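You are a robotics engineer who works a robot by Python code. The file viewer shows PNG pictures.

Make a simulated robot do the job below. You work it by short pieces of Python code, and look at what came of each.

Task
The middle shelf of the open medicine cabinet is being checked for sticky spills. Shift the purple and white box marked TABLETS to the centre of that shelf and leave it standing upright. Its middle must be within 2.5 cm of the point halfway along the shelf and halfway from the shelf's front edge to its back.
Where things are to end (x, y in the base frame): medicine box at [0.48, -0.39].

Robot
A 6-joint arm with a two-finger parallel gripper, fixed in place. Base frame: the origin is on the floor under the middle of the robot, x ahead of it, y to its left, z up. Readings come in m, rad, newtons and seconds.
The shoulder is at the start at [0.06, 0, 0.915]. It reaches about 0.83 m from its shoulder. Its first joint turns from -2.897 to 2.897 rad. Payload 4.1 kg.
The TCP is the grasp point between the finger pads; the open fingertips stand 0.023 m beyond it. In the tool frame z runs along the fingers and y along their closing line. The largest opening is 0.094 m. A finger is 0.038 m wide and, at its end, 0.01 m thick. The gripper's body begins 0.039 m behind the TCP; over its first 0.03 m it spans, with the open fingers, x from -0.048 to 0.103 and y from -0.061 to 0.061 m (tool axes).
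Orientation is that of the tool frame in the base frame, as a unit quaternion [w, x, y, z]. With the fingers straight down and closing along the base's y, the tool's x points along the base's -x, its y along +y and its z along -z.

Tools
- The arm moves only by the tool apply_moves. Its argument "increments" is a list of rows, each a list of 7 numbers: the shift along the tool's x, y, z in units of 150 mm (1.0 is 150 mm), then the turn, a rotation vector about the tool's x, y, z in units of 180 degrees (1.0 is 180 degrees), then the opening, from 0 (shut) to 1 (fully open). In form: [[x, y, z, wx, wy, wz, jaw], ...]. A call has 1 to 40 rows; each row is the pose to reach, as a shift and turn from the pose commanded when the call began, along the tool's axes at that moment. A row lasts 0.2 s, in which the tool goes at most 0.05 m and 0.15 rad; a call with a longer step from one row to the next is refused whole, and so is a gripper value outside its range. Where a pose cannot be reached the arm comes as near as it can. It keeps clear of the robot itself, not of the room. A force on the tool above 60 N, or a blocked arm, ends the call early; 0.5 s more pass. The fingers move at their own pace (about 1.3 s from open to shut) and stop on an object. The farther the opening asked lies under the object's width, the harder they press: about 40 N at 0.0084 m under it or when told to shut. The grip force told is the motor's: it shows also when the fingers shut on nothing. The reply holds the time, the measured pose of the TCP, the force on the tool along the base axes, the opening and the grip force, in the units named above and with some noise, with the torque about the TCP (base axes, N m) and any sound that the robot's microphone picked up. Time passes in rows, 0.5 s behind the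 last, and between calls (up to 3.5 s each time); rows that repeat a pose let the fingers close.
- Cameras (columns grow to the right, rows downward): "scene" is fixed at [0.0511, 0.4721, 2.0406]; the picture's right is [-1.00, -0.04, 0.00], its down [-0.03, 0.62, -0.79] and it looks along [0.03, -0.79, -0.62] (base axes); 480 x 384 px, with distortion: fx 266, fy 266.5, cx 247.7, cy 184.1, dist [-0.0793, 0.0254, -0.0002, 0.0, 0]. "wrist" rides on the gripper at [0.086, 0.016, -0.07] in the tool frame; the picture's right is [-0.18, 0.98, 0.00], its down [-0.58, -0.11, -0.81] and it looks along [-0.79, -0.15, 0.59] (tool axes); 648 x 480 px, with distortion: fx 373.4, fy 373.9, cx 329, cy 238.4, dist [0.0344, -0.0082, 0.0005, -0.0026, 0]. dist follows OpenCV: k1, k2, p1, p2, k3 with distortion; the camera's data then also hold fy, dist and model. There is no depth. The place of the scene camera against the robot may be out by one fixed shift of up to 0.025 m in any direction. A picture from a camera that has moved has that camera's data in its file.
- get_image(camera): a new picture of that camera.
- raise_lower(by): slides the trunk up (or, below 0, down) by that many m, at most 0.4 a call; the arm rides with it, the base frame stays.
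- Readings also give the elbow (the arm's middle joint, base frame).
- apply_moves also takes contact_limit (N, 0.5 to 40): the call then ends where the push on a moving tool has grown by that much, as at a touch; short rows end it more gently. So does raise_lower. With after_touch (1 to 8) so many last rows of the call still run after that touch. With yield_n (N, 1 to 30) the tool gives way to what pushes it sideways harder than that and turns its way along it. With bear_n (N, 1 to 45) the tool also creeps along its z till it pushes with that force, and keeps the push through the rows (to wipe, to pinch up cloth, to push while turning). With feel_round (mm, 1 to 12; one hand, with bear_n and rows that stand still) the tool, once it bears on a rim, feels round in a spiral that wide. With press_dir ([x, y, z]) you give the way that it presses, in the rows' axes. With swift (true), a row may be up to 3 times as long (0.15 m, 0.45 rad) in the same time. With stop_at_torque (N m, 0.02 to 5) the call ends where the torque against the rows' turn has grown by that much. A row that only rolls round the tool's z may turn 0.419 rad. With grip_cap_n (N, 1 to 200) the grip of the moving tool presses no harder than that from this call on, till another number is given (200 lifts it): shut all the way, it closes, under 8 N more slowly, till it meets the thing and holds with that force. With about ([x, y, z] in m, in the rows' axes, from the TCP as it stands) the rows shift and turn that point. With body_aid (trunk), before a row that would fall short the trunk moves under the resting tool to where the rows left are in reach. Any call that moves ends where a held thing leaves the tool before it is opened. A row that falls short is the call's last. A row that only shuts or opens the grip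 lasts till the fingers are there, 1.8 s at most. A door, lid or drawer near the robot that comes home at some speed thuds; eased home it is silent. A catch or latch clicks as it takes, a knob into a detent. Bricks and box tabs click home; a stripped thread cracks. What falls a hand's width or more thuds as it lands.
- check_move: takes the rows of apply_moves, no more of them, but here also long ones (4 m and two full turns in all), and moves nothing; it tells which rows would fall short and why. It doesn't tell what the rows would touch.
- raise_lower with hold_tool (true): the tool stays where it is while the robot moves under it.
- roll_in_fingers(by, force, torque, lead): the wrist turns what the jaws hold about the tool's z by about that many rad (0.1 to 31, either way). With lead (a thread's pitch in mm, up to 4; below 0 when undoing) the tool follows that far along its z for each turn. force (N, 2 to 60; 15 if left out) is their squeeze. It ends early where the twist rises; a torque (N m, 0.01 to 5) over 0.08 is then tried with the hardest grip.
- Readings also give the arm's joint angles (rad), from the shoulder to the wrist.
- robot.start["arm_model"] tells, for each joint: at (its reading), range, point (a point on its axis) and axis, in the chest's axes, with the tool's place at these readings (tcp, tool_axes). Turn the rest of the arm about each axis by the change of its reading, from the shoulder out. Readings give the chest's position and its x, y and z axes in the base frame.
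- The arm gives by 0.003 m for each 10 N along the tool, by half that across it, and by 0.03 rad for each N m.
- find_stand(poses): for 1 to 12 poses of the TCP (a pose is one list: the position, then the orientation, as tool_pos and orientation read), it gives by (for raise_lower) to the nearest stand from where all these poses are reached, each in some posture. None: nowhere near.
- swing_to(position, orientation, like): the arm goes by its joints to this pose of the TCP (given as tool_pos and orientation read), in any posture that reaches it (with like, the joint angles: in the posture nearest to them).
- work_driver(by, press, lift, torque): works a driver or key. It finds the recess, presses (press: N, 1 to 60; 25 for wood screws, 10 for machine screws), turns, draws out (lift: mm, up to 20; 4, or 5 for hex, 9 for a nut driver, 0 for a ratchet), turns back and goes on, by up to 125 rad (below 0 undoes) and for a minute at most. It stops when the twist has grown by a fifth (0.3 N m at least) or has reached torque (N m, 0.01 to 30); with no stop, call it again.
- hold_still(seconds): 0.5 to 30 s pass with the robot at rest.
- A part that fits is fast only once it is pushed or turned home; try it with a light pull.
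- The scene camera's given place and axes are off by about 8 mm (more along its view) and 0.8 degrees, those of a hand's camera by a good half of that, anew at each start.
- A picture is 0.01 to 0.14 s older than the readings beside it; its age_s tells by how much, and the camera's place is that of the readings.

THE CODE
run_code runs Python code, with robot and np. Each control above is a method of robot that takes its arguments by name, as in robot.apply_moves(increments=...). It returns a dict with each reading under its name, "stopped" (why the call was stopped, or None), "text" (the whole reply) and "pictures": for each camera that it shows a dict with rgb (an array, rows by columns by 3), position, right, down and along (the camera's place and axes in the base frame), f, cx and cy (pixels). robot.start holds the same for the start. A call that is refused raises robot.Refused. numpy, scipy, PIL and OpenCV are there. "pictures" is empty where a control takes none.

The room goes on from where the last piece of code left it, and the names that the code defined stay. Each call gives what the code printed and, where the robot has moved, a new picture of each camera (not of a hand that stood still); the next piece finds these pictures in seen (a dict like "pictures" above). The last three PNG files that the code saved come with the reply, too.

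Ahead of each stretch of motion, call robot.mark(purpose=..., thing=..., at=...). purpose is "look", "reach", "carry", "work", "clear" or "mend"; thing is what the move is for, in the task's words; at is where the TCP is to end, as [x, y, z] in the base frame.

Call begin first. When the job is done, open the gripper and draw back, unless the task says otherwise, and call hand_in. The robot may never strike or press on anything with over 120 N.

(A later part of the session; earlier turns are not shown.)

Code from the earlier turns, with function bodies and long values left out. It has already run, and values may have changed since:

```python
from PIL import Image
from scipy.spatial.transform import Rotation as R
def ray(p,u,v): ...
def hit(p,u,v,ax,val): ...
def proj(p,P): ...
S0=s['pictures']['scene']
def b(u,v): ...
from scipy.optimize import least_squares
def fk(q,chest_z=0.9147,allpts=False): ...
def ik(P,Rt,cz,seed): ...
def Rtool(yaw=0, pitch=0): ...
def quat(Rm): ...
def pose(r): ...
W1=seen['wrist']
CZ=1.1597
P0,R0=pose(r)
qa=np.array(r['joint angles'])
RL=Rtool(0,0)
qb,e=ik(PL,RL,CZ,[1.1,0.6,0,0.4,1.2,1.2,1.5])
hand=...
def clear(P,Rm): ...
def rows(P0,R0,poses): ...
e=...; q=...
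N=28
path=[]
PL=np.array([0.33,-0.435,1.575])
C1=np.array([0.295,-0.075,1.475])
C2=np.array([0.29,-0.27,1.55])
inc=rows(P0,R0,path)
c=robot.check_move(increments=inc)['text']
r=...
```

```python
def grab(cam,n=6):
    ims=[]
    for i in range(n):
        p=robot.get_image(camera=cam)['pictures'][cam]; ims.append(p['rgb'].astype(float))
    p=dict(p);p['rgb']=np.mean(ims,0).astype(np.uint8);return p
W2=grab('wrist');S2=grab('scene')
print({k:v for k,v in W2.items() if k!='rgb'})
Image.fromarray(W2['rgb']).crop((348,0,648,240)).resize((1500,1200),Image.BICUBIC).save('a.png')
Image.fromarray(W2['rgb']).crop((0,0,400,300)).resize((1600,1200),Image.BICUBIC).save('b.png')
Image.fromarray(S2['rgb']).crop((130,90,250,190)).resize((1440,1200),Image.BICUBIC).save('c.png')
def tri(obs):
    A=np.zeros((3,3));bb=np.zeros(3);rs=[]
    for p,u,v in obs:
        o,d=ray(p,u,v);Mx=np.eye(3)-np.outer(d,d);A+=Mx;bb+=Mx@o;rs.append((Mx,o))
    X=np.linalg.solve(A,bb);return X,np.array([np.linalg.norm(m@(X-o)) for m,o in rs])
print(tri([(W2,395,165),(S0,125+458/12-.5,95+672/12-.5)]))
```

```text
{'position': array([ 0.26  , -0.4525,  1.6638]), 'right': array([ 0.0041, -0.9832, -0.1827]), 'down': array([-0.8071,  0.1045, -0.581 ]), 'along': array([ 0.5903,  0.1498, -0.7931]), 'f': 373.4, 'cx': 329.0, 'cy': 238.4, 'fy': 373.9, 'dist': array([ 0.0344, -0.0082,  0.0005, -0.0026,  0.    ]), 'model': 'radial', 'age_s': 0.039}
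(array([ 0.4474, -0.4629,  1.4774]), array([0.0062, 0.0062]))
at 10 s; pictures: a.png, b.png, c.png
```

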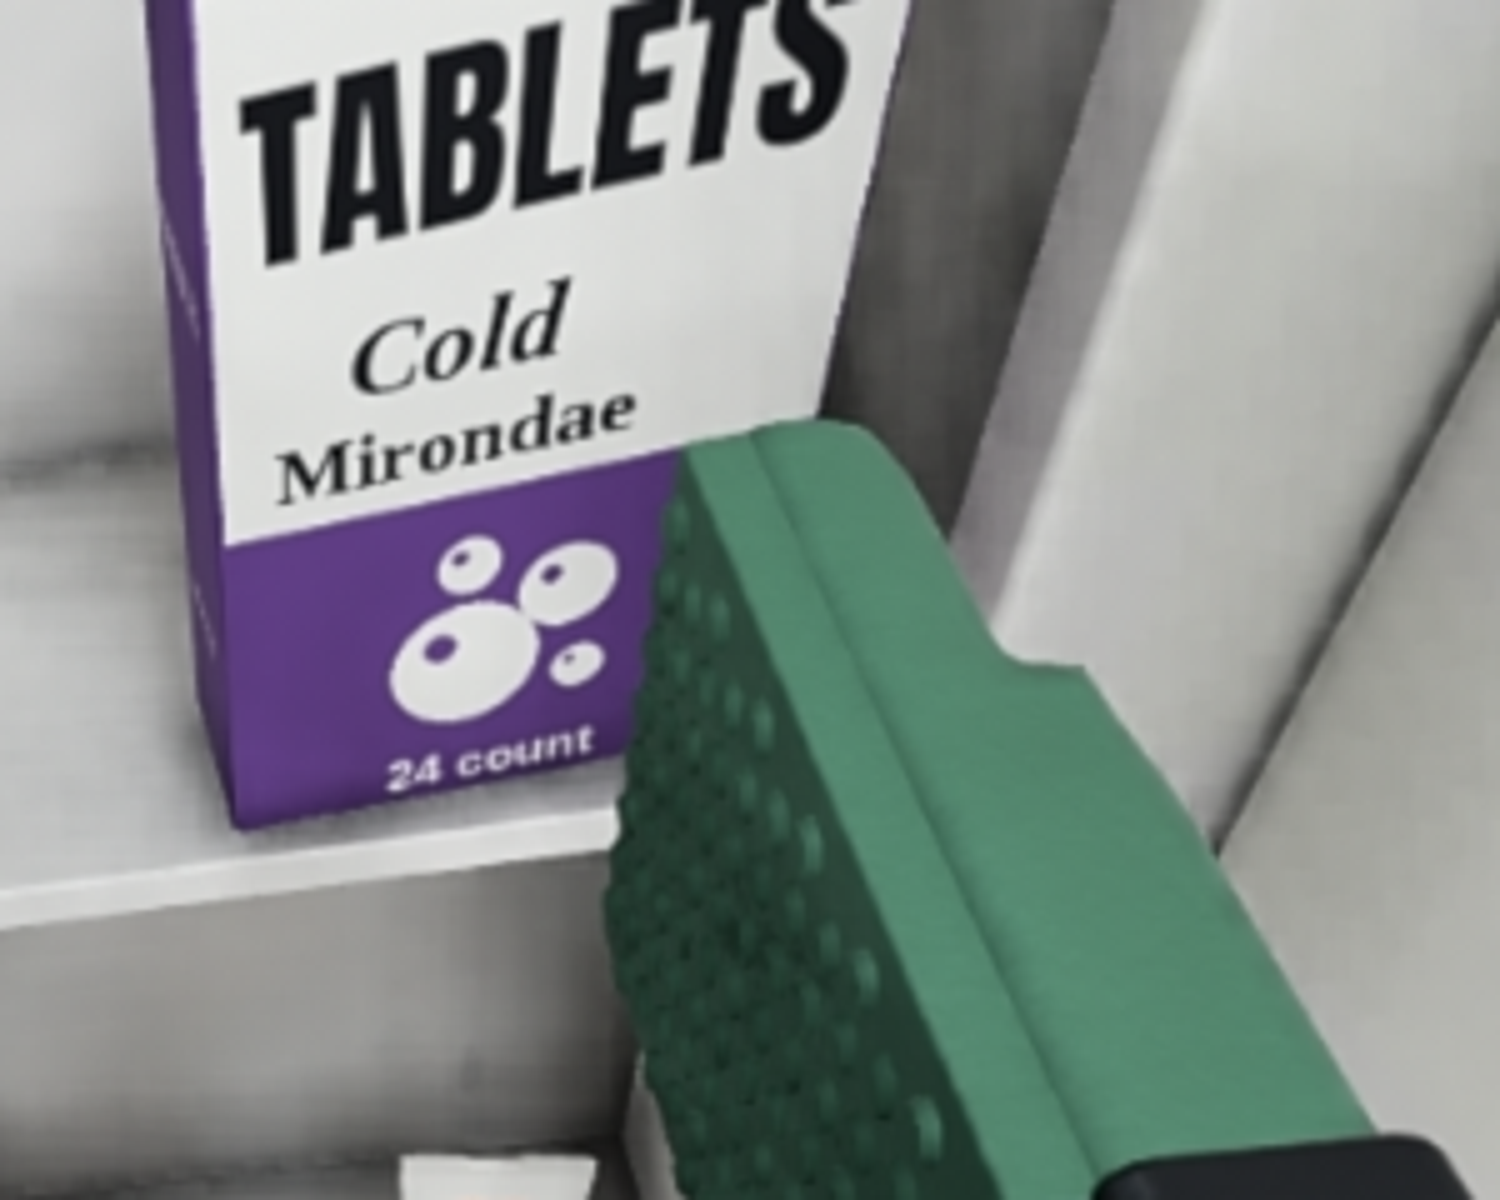

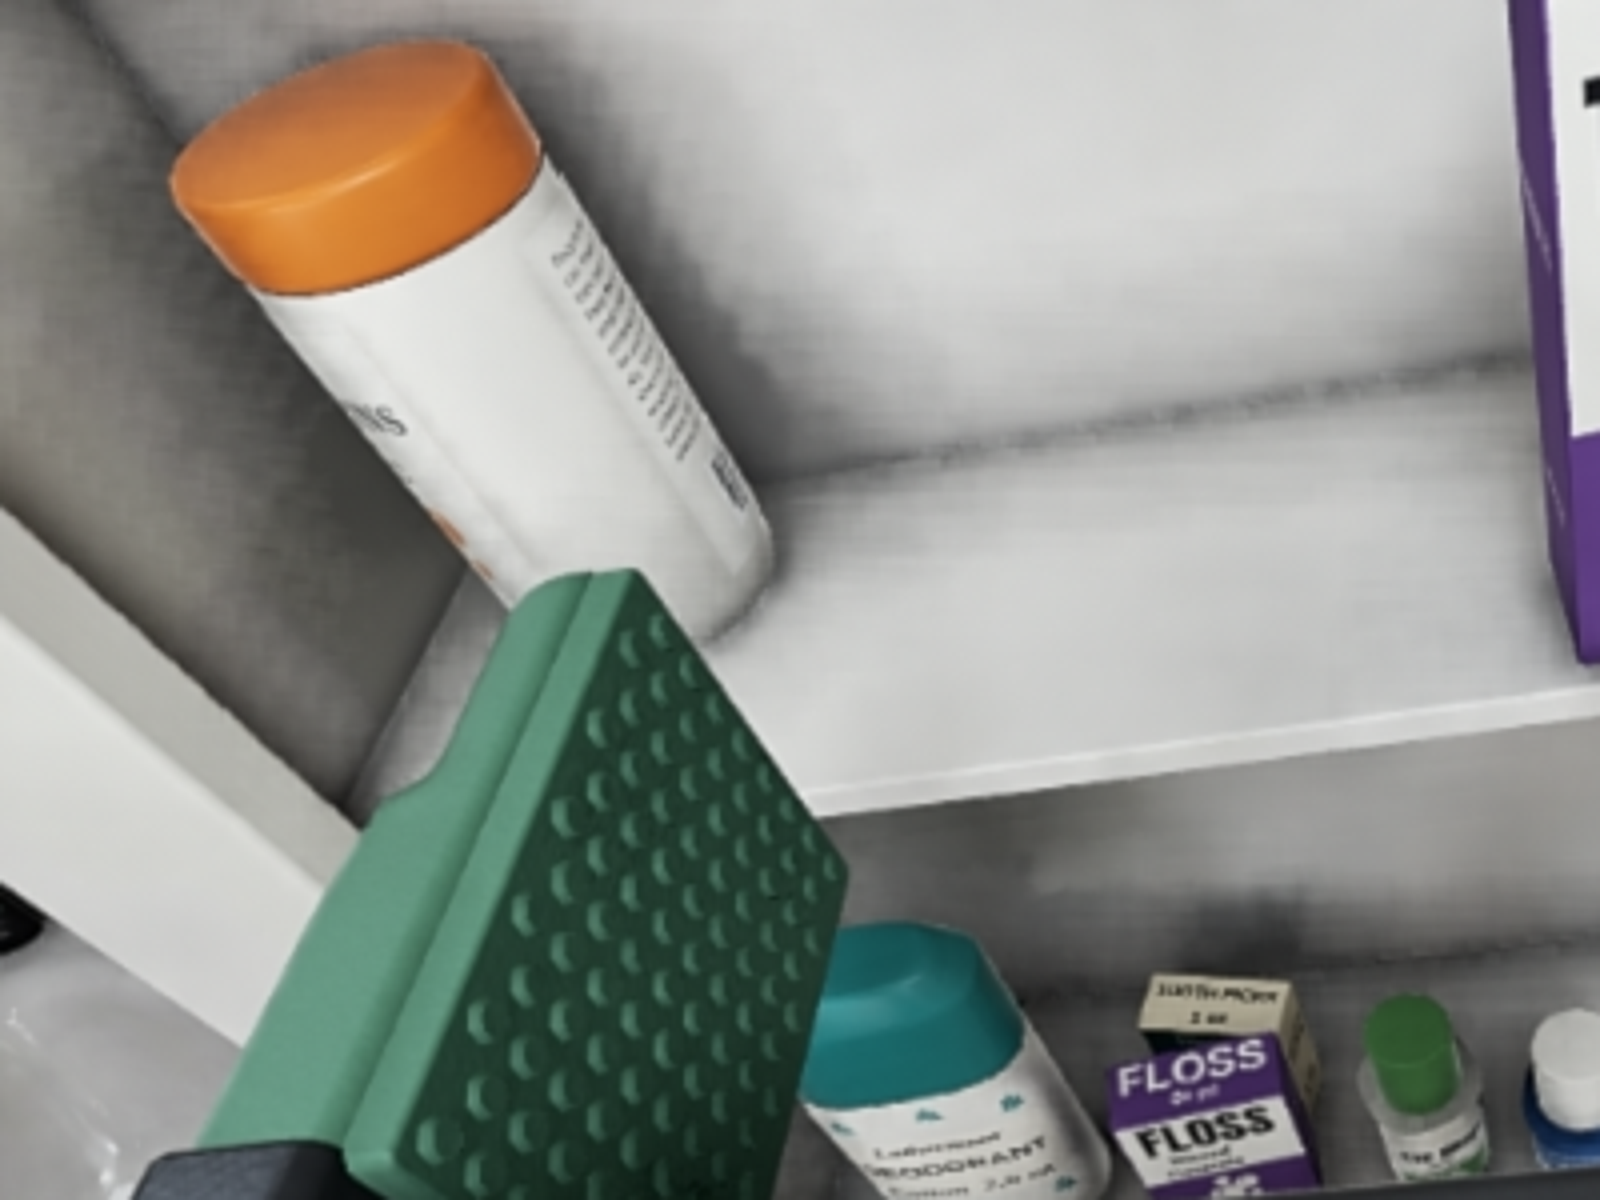

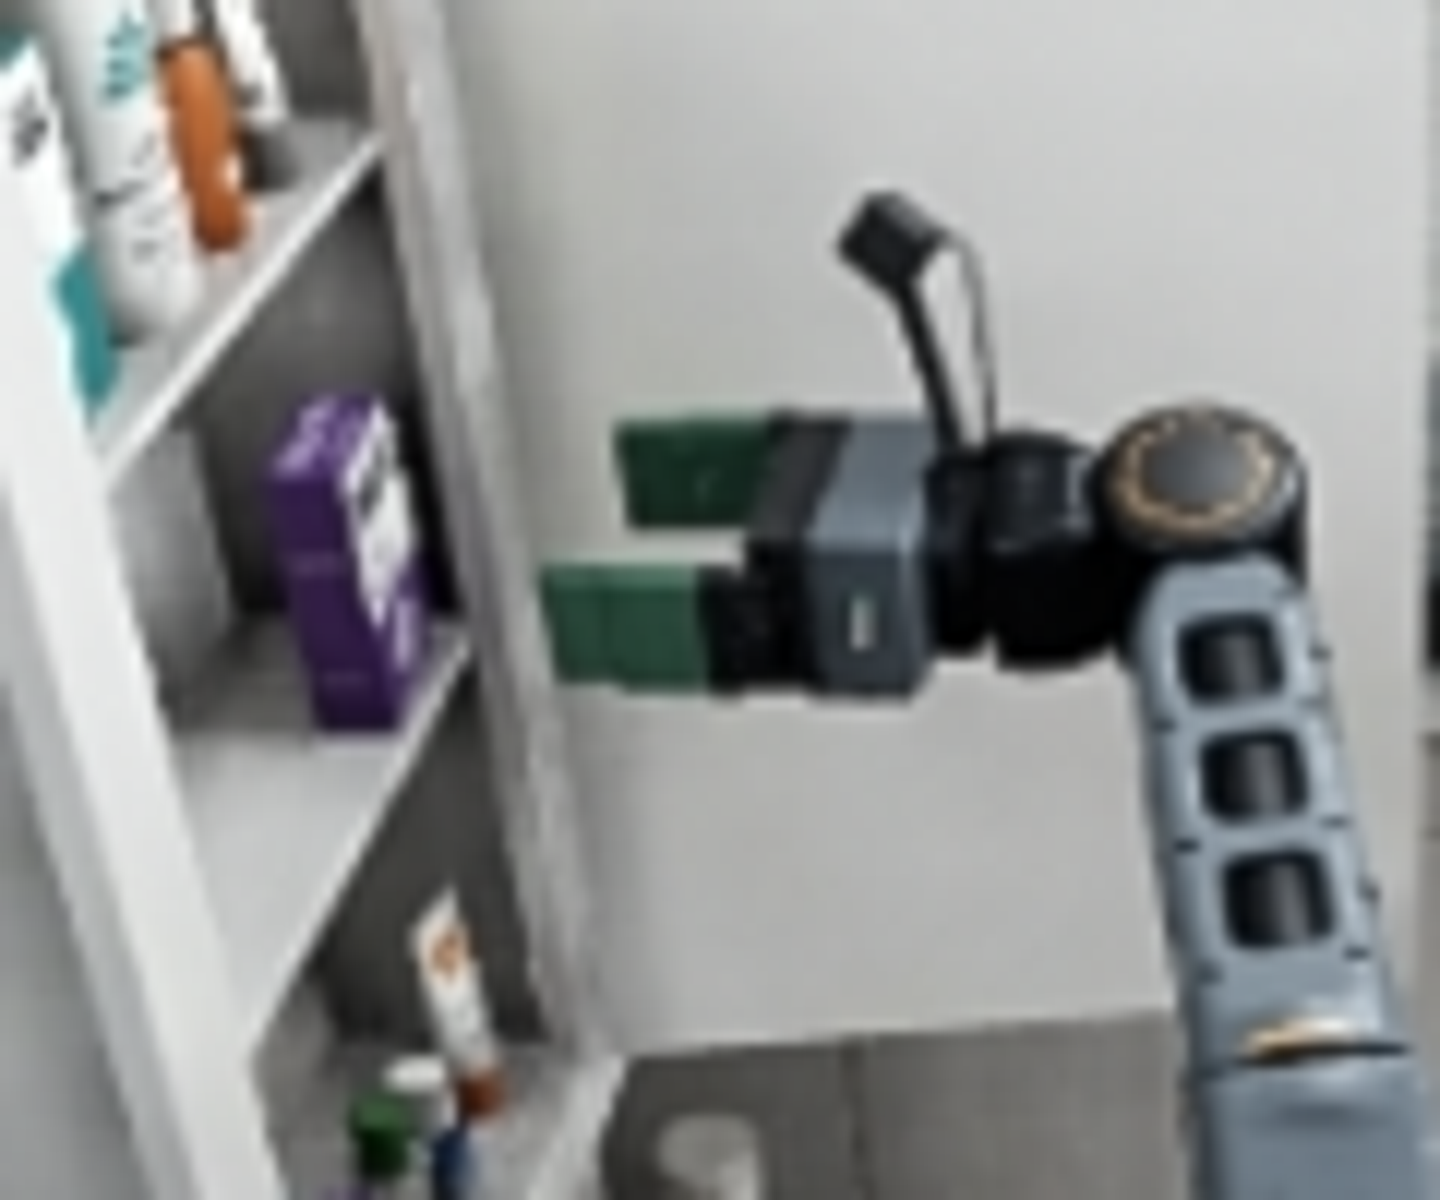

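```python
P1,R1=pose(r)
def T(x,y,z): return P1+R1@np.array([x,y,z])
def cc(u,v): return (130+u/12-.5,90+v/12-.5)
def wa(u,v): return (348+u/5-.5,v/5-.5)
def wb(u,v): return (u/4-.5,v/4-.5)
d=[]
for X,uv in [(T(-.019,.047,.023),cc(632,527)),(T(.019,.057,.023),cc(618,422)),(T(-.019,-.057,.023),cc(560,680)),(T(.019,-.047,.023),cc(541,566))]:
    d.append(np.array(uv)-proj(S2,X)[0]);print(d[-1])
dm=np.mean(d,0)
SC=dict(S2);SC['cx']+=dm[0];SC['cy']+=dm[1]
for X,uv in [(T(.019,-.047,.023),wb(637,570)),(T(-.019,-.047,.023),wb(848,870)),(T(.019,.047,.023),wa(685,443)),(T(-.019,.047,.023),wa(605,900))]:
    print('w',np.array(uv),np.array(uv)-proj(W2,X)[0])
print('box front near bottom',tri([(W2,*wa(238,830)),(SC,*cc(396,731))]))
print('box back near bottom',tri([(W2,*wa(197,700)),(SC,*cc(318,728))]))
print('white corner',tri([(W2,*wa(225,546)),(SC,*cc(378,622))]))
print('green cap',tri([(W2,*wb(1408,1035)),(SC,*cc(378,1105))]))
print('white cap',tri([(W2,*wb(1575,1040)),(SC,*cc(415,1068))]))
print('tube top near',tri([(W2,*wa(400,1157)),(SC,*cc(412,935))]))
print('tube top far',tri([(W2,*wa(598,1160)),(SC,*cc(450,888))]))
for z in (1.46,1.47,1.48,1.49):
    print('z',z)
    for k,uv in {'box fl':wa(238,830),'box f2':wa(625,755),'box bl':wa(197,700),'edge1':wb(800,790),'edge2':wa(615,808),'back1':wb(800,478),'back2':wb(1520,358),'side1':wb(345,800),'side2':wb(465,575),'bottle':wb(770,580)}.items():
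        print('  ',k,hit(W2,*uv,2,z))
```

```text
[-0.0991  3.6035]
[-0.4579  4.7266]
[0.4976 3.492 ]
[-0.0918  4.5303]
w [158.75 142.  ] [-9.0722 -5.4805]
w [211.5 217. ] [-7.6788 -5.5604]
w [484.5  88.1] [  2.721  -10.8851]
w [468.5 179.5] [  1.9392 -13.3518]
box front near bottom (array([ 0.4404, -0.4632,  1.4921]), array([0., 0.]))
box back near bottom (array([ 0.466 , -0.4604,  1.4938]), array([0.0009, 0.0009]))
white corner (array([ 0.4388, -0.4633,  1.5347]), array([0.0008, 0.0008]))
green cap (array([ 0.4576, -0.418 ,  1.3646]), array([0.0011, 0.0011]))
white cap (array([ 0.4586, -0.4574,  1.3526]), array([0.0005, 0.0005]))
tube top near (array([ 0.4617, -0.4895,  1.3897]), array([0.0007, 0.0007]))
tube top far (array([ 0.4567, -0.5221,  1.3893]), array([0.0006, 0.0006]))
z 1.46
   box fl [ 0.4741 -0.4653  1.46  ]
   box f2 [ 0.4789 -0.523   1.46  ]
   box bl [ 0.5053 -0.4617  1.46  ]
   edge1 [ 0.4673 -0.3066  1.46  ]
   edge2 [ 0.4681 -0.5193  1.46  ]
   back1 [ 0.575  -0.2831  1.46  ]
   back2 [ 0.5768 -0.461   1.46  ]
   side1 [ 0.4816 -0.1986  1.46  ]
   side2 [ 0.5559 -0.1995  1.46  ]
   bottle [ 0.5367 -0.284   1.46  ]
z 1.47
   box fl [ 0.4636 -0.4646  1.47  ]
   box f2 [ 0.4681 -0.5195  1.47  ]
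   box bl [ 0.4933 -0.4613  1.47  ]
   edge1 [ 0.4572 -0.3138  1.47  ]
   edge2 [ 0.4579 -0.516   1.47  ]
   back1 [ 0.5596 -0.2914  1.47  ]
   back2 [ 0.5612 -0.4606  1.47  ]
   side1 [ 0.4707 -0.211   1.47  ]
   side2 [ 0.5413 -0.2119  1.47  ]
   bottle [ 0.5231 -0.2923  1.47  ]
z 1.48
   box fl [ 0.4531 -0.464   1.48  ]
   box f2 [ 0.4574 -0.5161  1.48  ]
   box bl [ 0.4812 -0.4608  1.48  ]
   edge1 [ 0.447  -0.3209  1.48  ]
   edge2 [ 0.4477 -0.5127  1.48  ]
   back1 [ 0.5441 -0.2997  1.48  ]
   back2 [ 0.5457 -0.4602  1.48  ]
   side1 [ 0.4599 -0.2235  1.48  ]
   side2 [ 0.5268 -0.2243  1.48  ]
   bottle [ 0.5095 -0.3005  1.48  ]
z 1.49
   box fl [ 0.4426 -0.4634  1.49  ]
   box f2 [ 0.4467 -0.5126  1.49  ]
   box bl [ 0.4692 -0.4603  1.49  ]
   edge1 [ 0.4368 -0.3281  1.49  ]
   edge2 [ 0.4375 -0.5095  1.49  ]
   back1 [ 0.5286 -0.308   1.49  ]
   back2 [ 0.5302 -0.4598  1.49  ]
   side1 [ 0.449  -0.2359  1.49  ]
   side2 [ 0.5123 -0.2367  1.49  ]
   bottle [ 0.496  -0.3088  1.49  ]
at 10 s; pictures: none, as the robot has not moved
```

```python
ZS=1.492
A=hit(W2,*wa(238,830),2,ZS);B=hit(W2,*wa(625,755),2,ZS)
e=(B-A)/np.linalg.norm(B-A);n=np.array([-e[1],e[0],0]);print(A,e,n,np.degrees(np.arctan2(n[1],n[0])))
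def hp(p,uv,A,n):
    o,d=ray(p,*uv);return o+d*((A-o)@n)/(d@n)
for k,uv in {'r1':wa(818,412),'r2':wa(912,0),'l1':wa(225,546),'l2':wa(193,0),'24 l':wa(388,778),'count r':wa(594,742)}.items():
    X=hp(W2,uv,A,n);print(k,X,(X-A)@e)
print('box top',hp(SC,cc(338,482),A,n),hp(SC,cc(380,398),A,n),hp(SC,cc(265,478),A,e))
print('upper shelf',hit(SC,*cc(105,478),0,0.435),hit(SC,*cc(380,152),0,0.435),'mid',hit(SC,*cc(468,630),0,0.435),hit(SC,*cc(245,1040),0,0.435))
for x in (0.43,0.435,0.44):
    print('frame R inner back',hit(W2,*wa(950,535),0,x),hit(W2,*wa(1113,0),0,x),'L',hit(W2,*wb(0,507),0,x),hit(W2,*wb(355,825),0,x))
for x in (0.41,0.415,0.42):
    print('frame R inner front',hit(W2,*wa(995,620),0,x),hit(W2,*wa(1205,0),0,x),'L',hit(W2,*wb(0,620),0,x),hit(W2,*wb(320,885),0,x))
    print('   R outer/door',hit(W2,*wa(1215,850),0,x),hit(W2,*wa(1500,310),0,x),'L outer',hit(W2,*wb(0,880),0,x),hit(W2,*wb(235,1045),0,x))
    print('   W1',[hit(W1,u,v,0,x) for u,v in [(155,33),(105,185)]])
    print('   scene',hit(SC,*cc(625,1055),0,x),hit(SC,*cc(470,630),0,x+.019))
print('door',[hit(SC,248,172,2,z) for z in (1.25,1.26,1.27,1.28)],[hit(SC,*cc(630,1055),2,z) for z in (1.25,1.26,1.27,1.28)])
```

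```text
[ 0.4405 -0.4632  1.492 ] [ 0.0829 -0.9966  0.    ] [0.9966 0.0829 0.    ] 4.753408476515177
r1 [ 0.4457 -0.5265  1.5355] 0.06349062525294558
r2 [ 0.4457 -0.5265  1.5752] 0.06344490798875163
l1 [ 0.4405 -0.4636  1.5345] 0.0003077055239565963
l2 [ 0.4405 -0.4633  1.5894] 5.665191441327074e-05
24 l [ 0.4421 -0.4823  1.4959] 0.01912105768937044
count r [ 0.4442 -0.5077  1.4952] 0.04465220372842846
box top [ 0.4402 -0.4596  1.587 ] [ 0.4454 -0.5227  1.5877] [ 0.4651 -0.4612  1.5875]
upper shelf [ 0.435  -0.2931  1.6688] [ 0.435  -0.539   1.6677] mid [ 0.435  -0.5344  1.4927] [ 0.435  -0.287   1.4879]
frame R inner back [ 0.43   -0.5363  1.5294] [ 0.43   -0.5362  1.5796] L [ 0.43   -0.2537  1.5674] [ 0.43   -0.2549  1.5015]
frame R inner back [ 0.435  -0.5388  1.5255] [ 0.435  -0.5386  1.5771] L [ 0.435  -0.2479  1.5646] [ 0.435  -0.2491  1.4968]
frame R inner back [ 0.44   -0.5413  1.5215] [ 0.44   -0.5411  1.5747] L [ 0.44   -0.242   1.5617] [ 0.44   -0.2433  1.492 ]
frame R inner front [ 0.41   -0.533   1.5347] [ 0.41   -0.5328  1.5883] L [ 0.41   -0.2619  1.5638] [ 0.41   -0.263   1.5088]
   R outer/door [ 0.41   -0.5642  1.4989] [ 0.41   -0.5645  1.559 ] L outer [ 0.41   -0.2159  1.5185] [ 0.41   -0.2153  1.4702]
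   W1 [array([ 0.41  , -0.2107,  1.2738]), array([ 0.41  , -0.1923,  1.4175])]
   scene [ 0.41   -0.5462  1.2961] [ 0.429  -0.5206  1.5002]
frame R inner front [ 0.415  -0.5357  1.5304] [ 0.415  -0.5354  1.5857] L [ 0.415  -0.2555  1.5605] [ 0.415  -0.2567  1.5036]
   R outer/door [ 0.415  -0.5679  1.4934] [ 0.415  -0.5683  1.5555] L outer [ 0.415  -0.208   1.5136] [ 0.415  -0.2074  1.4637]
   W1 [array([ 0.415 , -0.2175,  1.2608]), array([ 0.415 , -0.1982,  1.4116])]
   scene [ 0.415  -0.5603  1.2857] [ 0.434  -0.5337  1.4931]
frame R inner front [ 0.42   -0.5384  1.5261] [ 0.42   -0.5381  1.5832] L [ 0.42   -0.2492  1.5571] [ 0.42   -0.2503  1.4985]
   R outer/door [ 0.42   -0.5716  1.4879] [ 0.42  -0.572  1.552] L outer [ 0.42   -0.2001  1.5088] [ 0.42   -0.1995  1.4573]
   W1 [array([ 0.42  , -0.2243,  1.2478]), array([ 0.42  , -0.2041,  1.4058])]
   scene [ 0.42   -0.5745  1.2753] [ 0.439  -0.5468  1.4859]
door [array([ 0.0956, -0.6706,  1.25  ]), array([ 0.095 , -0.6561,  1.26  ]), array([ 0.0945, -0.6417,  1.27  ]), array([ 0.0939, -0.6272,  1.28  ])] [array([ 0.4301, -0.6092,  1.25  ]), array([ 0.4253, -0.5956,  1.26  ]), array([ 0.4205, -0.5819,  1.27  ]), array([ 0.4157, -0.5682,  1.28  ])]
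at 10 s; pictures: none, as the robot has not moved
```

```python
def gam(a,g=0.6): return (255*(a/255.)**g).astype(np.uint8)
Image.fromarray(gam(W2['rgb'])).crop((0,120,280,460)).resize((1120,1360),Image.BICUBIC).save('a.png')
Image.fromarray(gam(W2['rgb'])).crop((388,70,648,430)).resize((1040,1440),Image.BICUBIC).save('b.png')
Image.fromarray(gam(W1['rgb'],1.8)).crop((0,0,300,360)).resize((1200,1440),Image.BICUBIC).save('c.png')
```

```text
at 10 s; pictures: a.png, b.png, c.png
```

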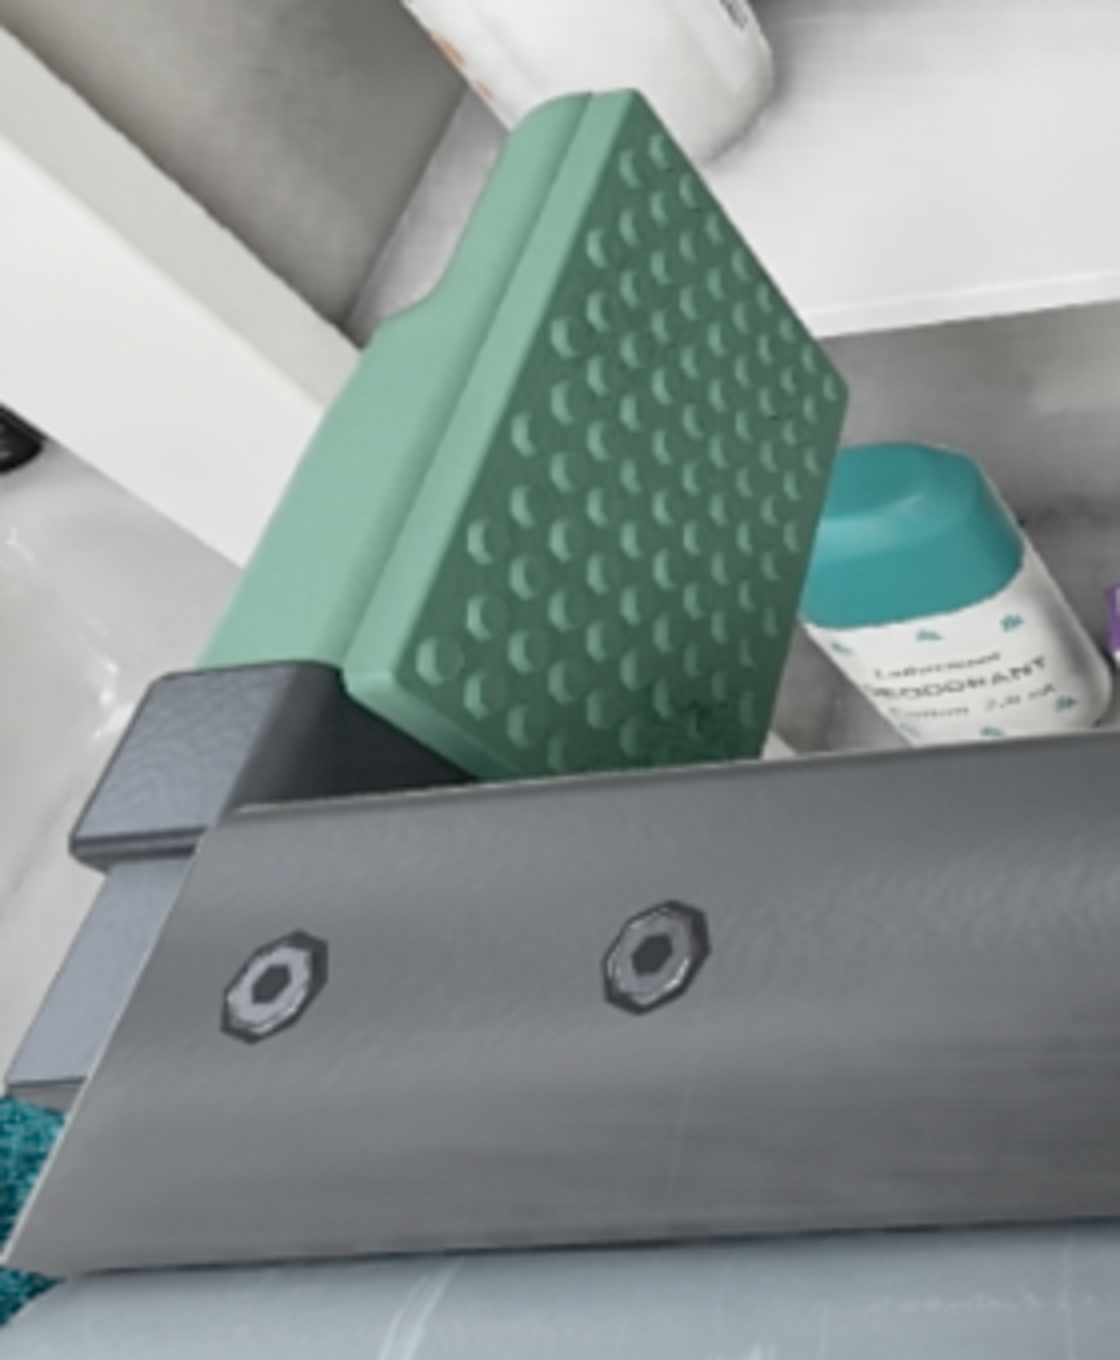

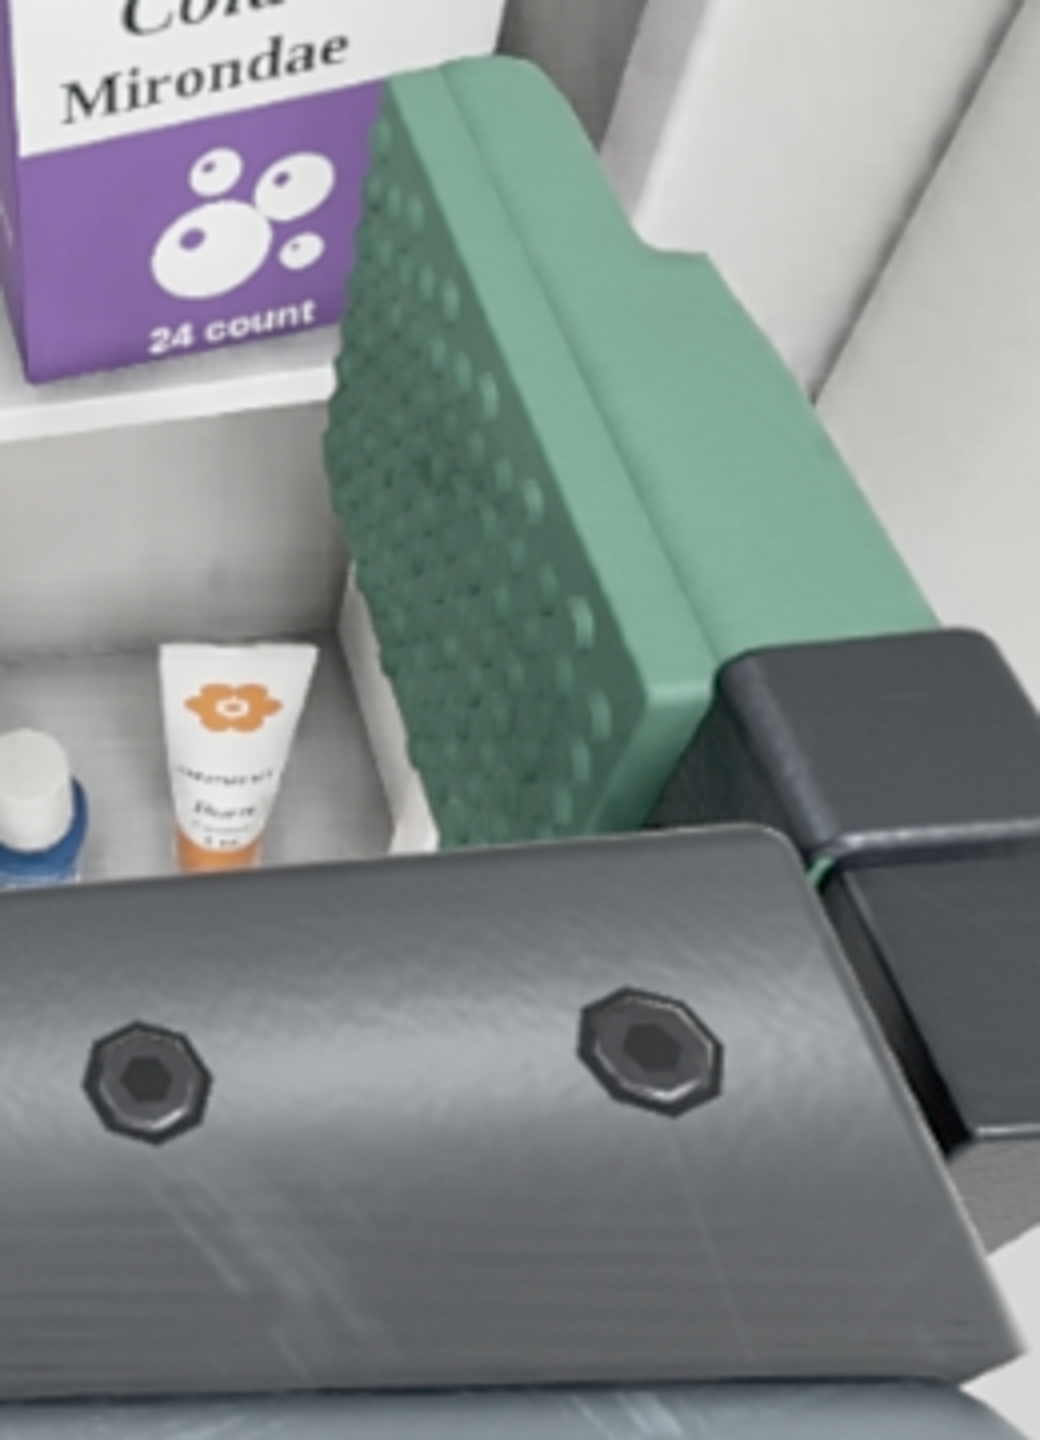

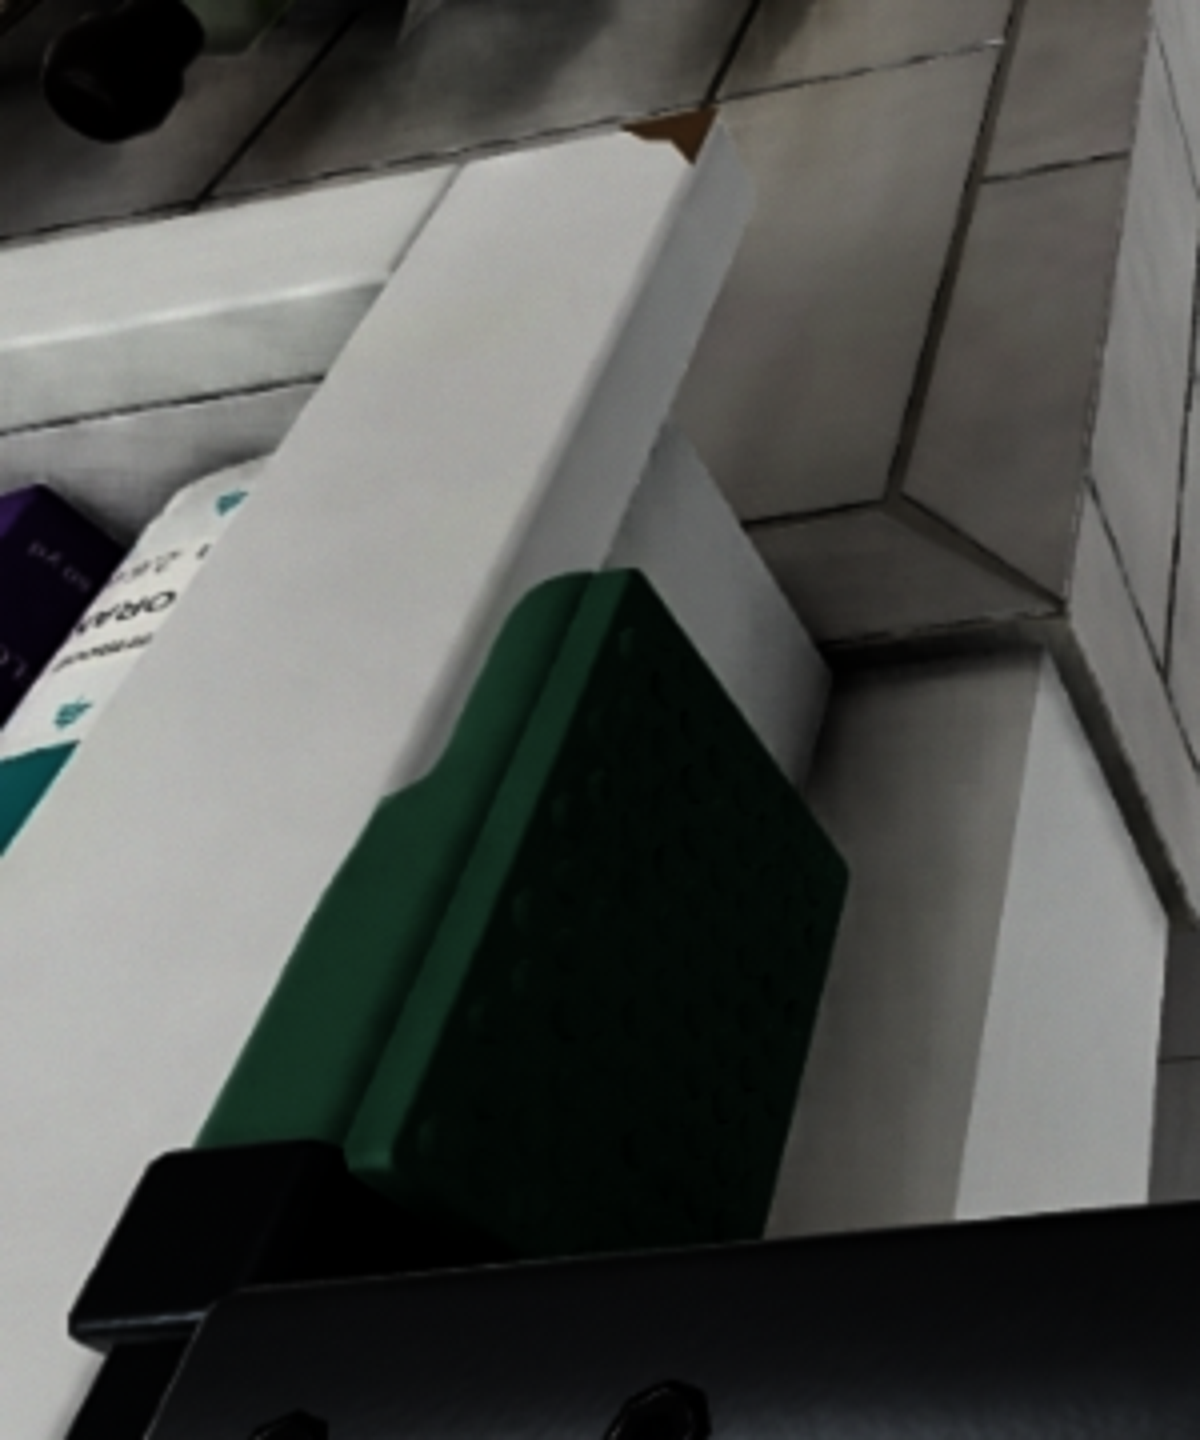

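```python
def la(u,v): return (u/4-.5,120+v/4-.5)
def rb(u,v): return (388+u/4-.5,70+v/4-.5)
def cam_axes(p): return np.stack([p['right'],p['down'],p['along']],1)
def fix(p,c):
    p=dict(p);Rc=cam_axes(p);p['position']=np.array(p['position'])+Rc@c[:3]
    Rc=Rc@R.from_rotvec(c[3:6]).as_matrix();p['right'],p['down'],p['along']=Rc.T;return p
WT=dict(W2);WT['position']=R1.T@(W2['position']-P1)
for k in('right','down','along'):WT[k]=R1.T@W2[k]
print(WT['position']); WT['position']=np.array([0.0863,0.016,-0.0697])
pairs={'tip top':(la(637,88),rb(387,73)),'tip bot':(la(851,392),rb(328,445)),'pad back':(la(392,690),rb(650,700)),'step':(la(385,320),rb(707,253)),'stepin':(la(432,297),rb(648,246)),
 'screw o':(la(273,987),rb(651,1052)),'screw i':(la(655,957),rb(147,1082)),'padline':(la(590,95),rb(440,63)),'base':(la(197,668),rb(941,628))}
def sym(c,pr):
    p=fix(WT,c);o1,d1=ray(p,*pr[0]);o2,d2=ray(p,*pr[1]);m=np.array([1,-1,1]);o1=o1*m;d1=d1*m
    M1=np.eye(3)-np.outer(d1,d1);M2=np.eye(3)-np.outer(d2,d2)
    X=np.linalg.solve(M1+M2,M1@o1+M2@o2)
    return X,np.r_[proj(p,X*m)[0]-pr[0],proj(p,X)[0]-pr[1]]
vl=[(W2,wa(238,830),wa(193,0)),(W2,wa(818,412),wa(912,0)),(W2,wa(950,535),wa(1113,0)),(W2,wb(0,507),wb(355,825)),(W1,wb(0,858),wb(387,280)),(W1,wb(600,565),wb(750,215))]
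def res(c):
    o=list(c[:3]/0.003)+list(c[3:6]/0.007)
    for k,pr in pairs.items():
        X,e=sym(c,pr);o+=list(e/(0.4 if 'screw' in k else 1.0))
        if k=='tip top':o+=list((X-[.019,.0474,.023])/[.0007,.0005,.0007])
        if k=='tip bot':o+=list((X-[-.019,.0474,.023])/[.001,.0005,.001])
        if k=='pad back':o+=list((X[:2]-[.019,.0474])/[.0007,.0005])
    for p,a,b_ in vl:
        p=fix(p,c);d1=ray(p,*a)[1];d2=ray(p,*b_)[1];nn=np.cross(d1,[0,0,1]);o.append(373*d2@nn/np.linalg.norm(nn)/0.8)
    return np.array(o)
o=least_squares(res,np.zeros(6),x_scale=0.003,diff_step=None);CAL=o.x;print(CAL,o.cost,o.fun[-6:])
for k,pr in pairs.items():print(k,*sym(CAL,pr))
pT=fix(WT,CAL)
for uv in [rb(500,55),rb(540,65),rb(570,105),rb(640,235),rb(707,253),rb(780,350),rb(941,628),rb(985,635),rb(1040,720)]: print(hit(pT,*uv,0,0.019))
for name,c in(('raw',np.zeros(6)),('cal',CAL)):
    print(name)
    a1=fix(W1,c);a2=fix(W2,c)
    print('leaf',tri([(a1,*wb(230,503)),(a2,*la(1066,704))]),tri([(a1,*wb(70,715)),(a2,*la(1012,622))]))
    def x2(p,uv,q,uv2):
        o1,d1=ray(p,*uv);o2,d2=ray(q,*uv2);t=np.linalg.solve(np.stack([d1[:2],-d2[:2]],1),(o2-o1)[:2]);return (o1+t[0]*d1)[:2]
    print('L inner front',x2(a1,wb(150,632),a2,wb(160,753)),'L outer front',x2(a1,wb(520,520),a2,la(140,495)))
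    print('box FL',tri([(a2,*wa(238,830)),(SC,*cc(396,731))]),tri([(a2,*wa(225,546)),(SC,*cc(378,622))]))
    xf=x2(a1,wb(520,520),a2,la(140,495));print('frame back',hit(a1,*wb(680,385),1,xf[1]))
```

```text
[ 0.0865  0.017  -0.0693]
[ 0.0022  0.001   0.0029 -0.0026 -0.0028  0.0049] 8.191560112583723 [ 1.2832  0.2237  0.0303  0.6361 -0.0394 -0.7038]
tip top [0.0189 0.0474 0.0227] [-0.0865 -0.1991  0.0287  0.2467]
tip bot [-0.0181  0.0478  0.0236] [-0.3558 -1.698   0.1184  1.9396]
pad back [ 0.0188  0.0473 -0.0284] [-0.0699 -0.7122  0.1629  0.8528]
step [0.019  0.0596 0.0009] [-0.0498 -0.0618  0.0424  0.0859]
stepin [0.0183 0.0574 0.0032] [ 0.06    0.3563  0.0273 -0.4312]
screw o [ 0.0267  0.0389 -0.0478] [-0.0488  0.1476  0.012  -0.172 ]
screw i [ 0.0265  0.0214 -0.0477] [-0.0057 -0.0207  0.0404  0.0231]
padline [0.0199 0.0502 0.0213] [-0.1079 -0.2534  0.028   0.3157]
base [ 0.0194  0.0601 -0.0261] [-0.022   0.279   0.0009 -0.3395]
[0.019  0.0544 0.0225]
[0.019  0.0563 0.0207]
[0.019  0.0568 0.0161]
[0.019  0.0568 0.0033]
[0.019  0.0596 0.001 ]
[ 0.019   0.0604 -0.0072]
[ 0.019   0.0603 -0.026 ]
[ 0.019   0.0618 -0.0266]
[ 0.019   0.0619 -0.0313]
raw
leaf (array([ 0.4561, -0.3105,  1.2962]), array([0.0048, 0.0048])) (array([ 0.4542, -0.3142,  1.3507]), array([0.0022, 0.0022]))
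L inner front [ 0.4178 -0.2524] L outer front [ 0.4181 -0.2036]
box FL (array([ 0.4404, -0.4632,  1.4921]), array([0., 0.])) (array([ 0.4388, -0.4633,  1.5347]), array([0.0008, 0.0008]))
frame back [ 0.4333 -0.2036  1.3117]
cal
leaf (array([ 0.4581, -0.3104,  1.2932]), array([0.0031, 0.0031])) (array([ 0.4561, -0.3143,  1.3479]), array([0.0006, 0.0006]))
L inner front [ 0.4207 -0.2512] L outer front [ 0.4208 -0.2017]
box FL (array([ 0.4401, -0.4644,  1.4905]), array([0.0011, 0.0011])) (array([ 0.4388, -0.4648,  1.5328]), array([0.0004, 0.0004]))
frame back [ 0.4361 -0.2017  1.3117]
at 10 s; pictures: none, as the robot has not moved
```

```python
a2=fix(W2,CAL);print(a2['position'])
F1=hit(a2,*wa(1100,310),0,0.4207);F2=hit(a2,*wa(1032,267),1,F1[1]);print('F1',F1,'F2',F2,hit(a2,*wa(1032,267),0,0.436))
print('L back',hit(a2,*wb(178,666),1,-0.2512))
for xs in(0.436,0.439):
    zs=hit(a2,*wa(615,808),0,xs)[2];print('xs',xs,zs,hit(a2,*wb(800,790),0,xs)[2])
    A=hit(a2,*wa(238,830),2,zs);B=hit(a2,*wa(625,755),2,zs)
    e=(B-A)/np.linalg.norm(B-A);n=np.array([-e[1],e[0],0]);print(A,np.degrees(np.arctan2(n[1],n[0])))
    FR=hp(a2,wa(865,206),A,n);print('FR',FR,(FR-A)@e,'BL',hit(a2,*wa(197,700),2,zs),'back',hit(a2,*wb(1160,418),2,zs),'side',hit(a2,*wb(405,688),2,zs))
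    for th in(0,10,15,20,25):
        yv=np.array([-np.sin(np.radians(th)),-np.cos(np.radians(th)),0]);print(th,(F2-FR)@yv)
```

```text
[ 0.261  -0.4541  1.6605]
F1 [ 0.4207 -0.5397  1.5543] F2 [ 0.4347 -0.5397  1.5507] [ 0.436  -0.5404  1.5499]
L back [ 0.4347 -0.2512  1.5328]
xs 0.436 1.4877036618635997 1.488312479902206
[ 0.4414 -0.4644  1.4877] 4.331373074844769
FR [ 0.4462 -0.5279  1.553 ] 0.06371969232041802 BL [ 0.4677 -0.4614  1.4877] back [ 0.5281 -0.3881  1.4877] side [ 0.4787 -0.2381  1.4877]
0 0.011846684033538057
10 0.013662584407471333
15 0.014417833446755948
20 0.015063354067784892
25 0.015594233468856125
xs 0.439 1.4847415973382188 1.4853608506981175
[ 0.4445 -0.4645  1.4847] 4.331373074844782
FR [ 0.4493 -0.5292  1.5511] 0.06481186669739804 BL [ 0.4712 -0.4615  1.4847] back [ 0.5327 -0.387   1.4847] side [ 0.4825 -0.2344  1.4847]
0 0.010582449274682881
10 0.012968775478921482
15 0.014018257442632642
20 0.014961052002750094
25 0.01578998392339643
at 10 s; pictures: none, as the robot has not moved
```

```python
TH=-16;RG=Rtool(TH,0);zv=RG[:,2];yv=RG[:,1];ZG=1.543;OP=0.080
FRc=np.array([0.4462,-0.5279,ZG])
PP=FRc+(0.0022-OP/2)*yv-(0.028+0.023)*zv;print(PP)
Pc,Rc=P1.copy(),R1.copy()
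Pc=(P1+PL)/2
N=8;path=[]
C=PP-0.035*zv
for i in range(1,N+1):
    t=i/N;u=0.3*t+0.7*(3*t*t-2*t**3)
    path.append(((1-u)**2*Pc+2*u*(1-u)*C+u*u*PP,Rtool(TH*min(1,u*1.15),0),1+(OP/0.094-1)*min(1,t*2)))
inc=rows(Pc,Rc,path)
c=robot.check_move(increments=rows(Pc,Rc,path+[(PP+0.045*zv,RG,.85)]))['text'];print(c)
if 'every row' in c:
    robot.mark(purpose='reach',thing='purple and white box marked TABLETS',at=list(PP))
    r=robot.apply_moves(increments=inc);print(r['text'])
```

```text
[ 0.4076 -0.4775  1.543 ]
every row is in reach
t: 11.6
tool_pos: [0.4076, -0.4782, 1.5446]
orientation: [0.101, 0.699, -0.1, 0.701]
wrist_force: [0.4, -0.1, 0.6]
torque: [-0.01, -0.02, -0.06]
gripper_width: 0.0802
grip_force: 0.0
joint angles: [1.178, 0.349, 0.0, 1.021, 1.415, 0.909, 1.822]
elbow: [0.115, -0.1301, 1.4417]
joints allow a turn about the tool's z of: [1.047, -4.712]
trunk travel left (down, up): [-0.59, 0.0]
chest position: [0.0002, -0.0008, 1.1596]
chest axes: [[1.0, 0.0, 0.0001], [0.0, 1.0, -0.0001], [-0.0001, 0.0001, 1.0]]
at 12 s; pictures: scene, wrist
```

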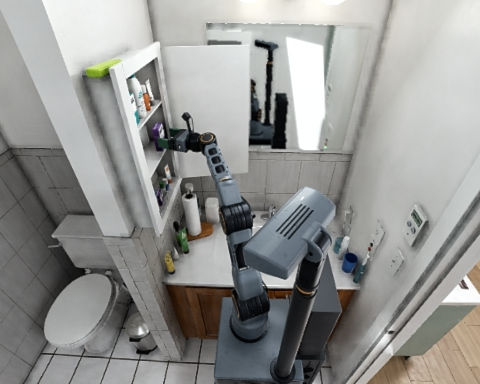

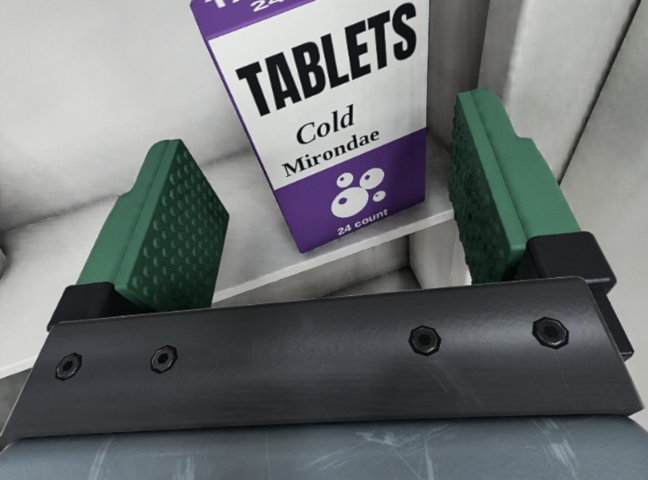

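```python
def grab(cam,n=8):
    ps=[robot.get_image(camera=cam) for i in range(n)]
    pp=[x['pictures'][cam] for x in ps];p=dict(pp[0])
    p['rgb']=np.mean([x['rgb'] for x in pp],0).astype(np.uint8)
    for k in('position','right','down','along'):p[k]=np.mean([x[k] for x in pp],0)
    p['_r']=ps
    return p
W3=grab('wrist');print(W3['_r'][0].keys(),[x['pictures']['wrist']['position'] for x in W3['_r']])
P3,R3=pose(r);print(R3.T@(W3['position']-P3))
Image.fromarray(W3['rgb']).crop((180,0,580,280)).resize((1600,1120),Image.BICUBIC).save('a.png')
```

```text
dict_keys(['stopped', 'text', 'taken', 'pictures']) [array([ 0.3342, -0.4758,  1.6291]), array([ 0.3342, -0.4758,  1.6291]), array([ 0.3342, -0.4758,  1.6291]), array([ 0.3342, -0.4758,  1.6291]), array([ 0.3342, -0.4758,  1.6291]), array([ 0.3342, -0.4758,  1.6291]), array([ 0.3342, -0.4758,  1.6291]), array([ 0.3342, -0.4758,  1.6291])]
[ 0.0847  0.0184 -0.0709]
at 12 s; pictures: a.png
```

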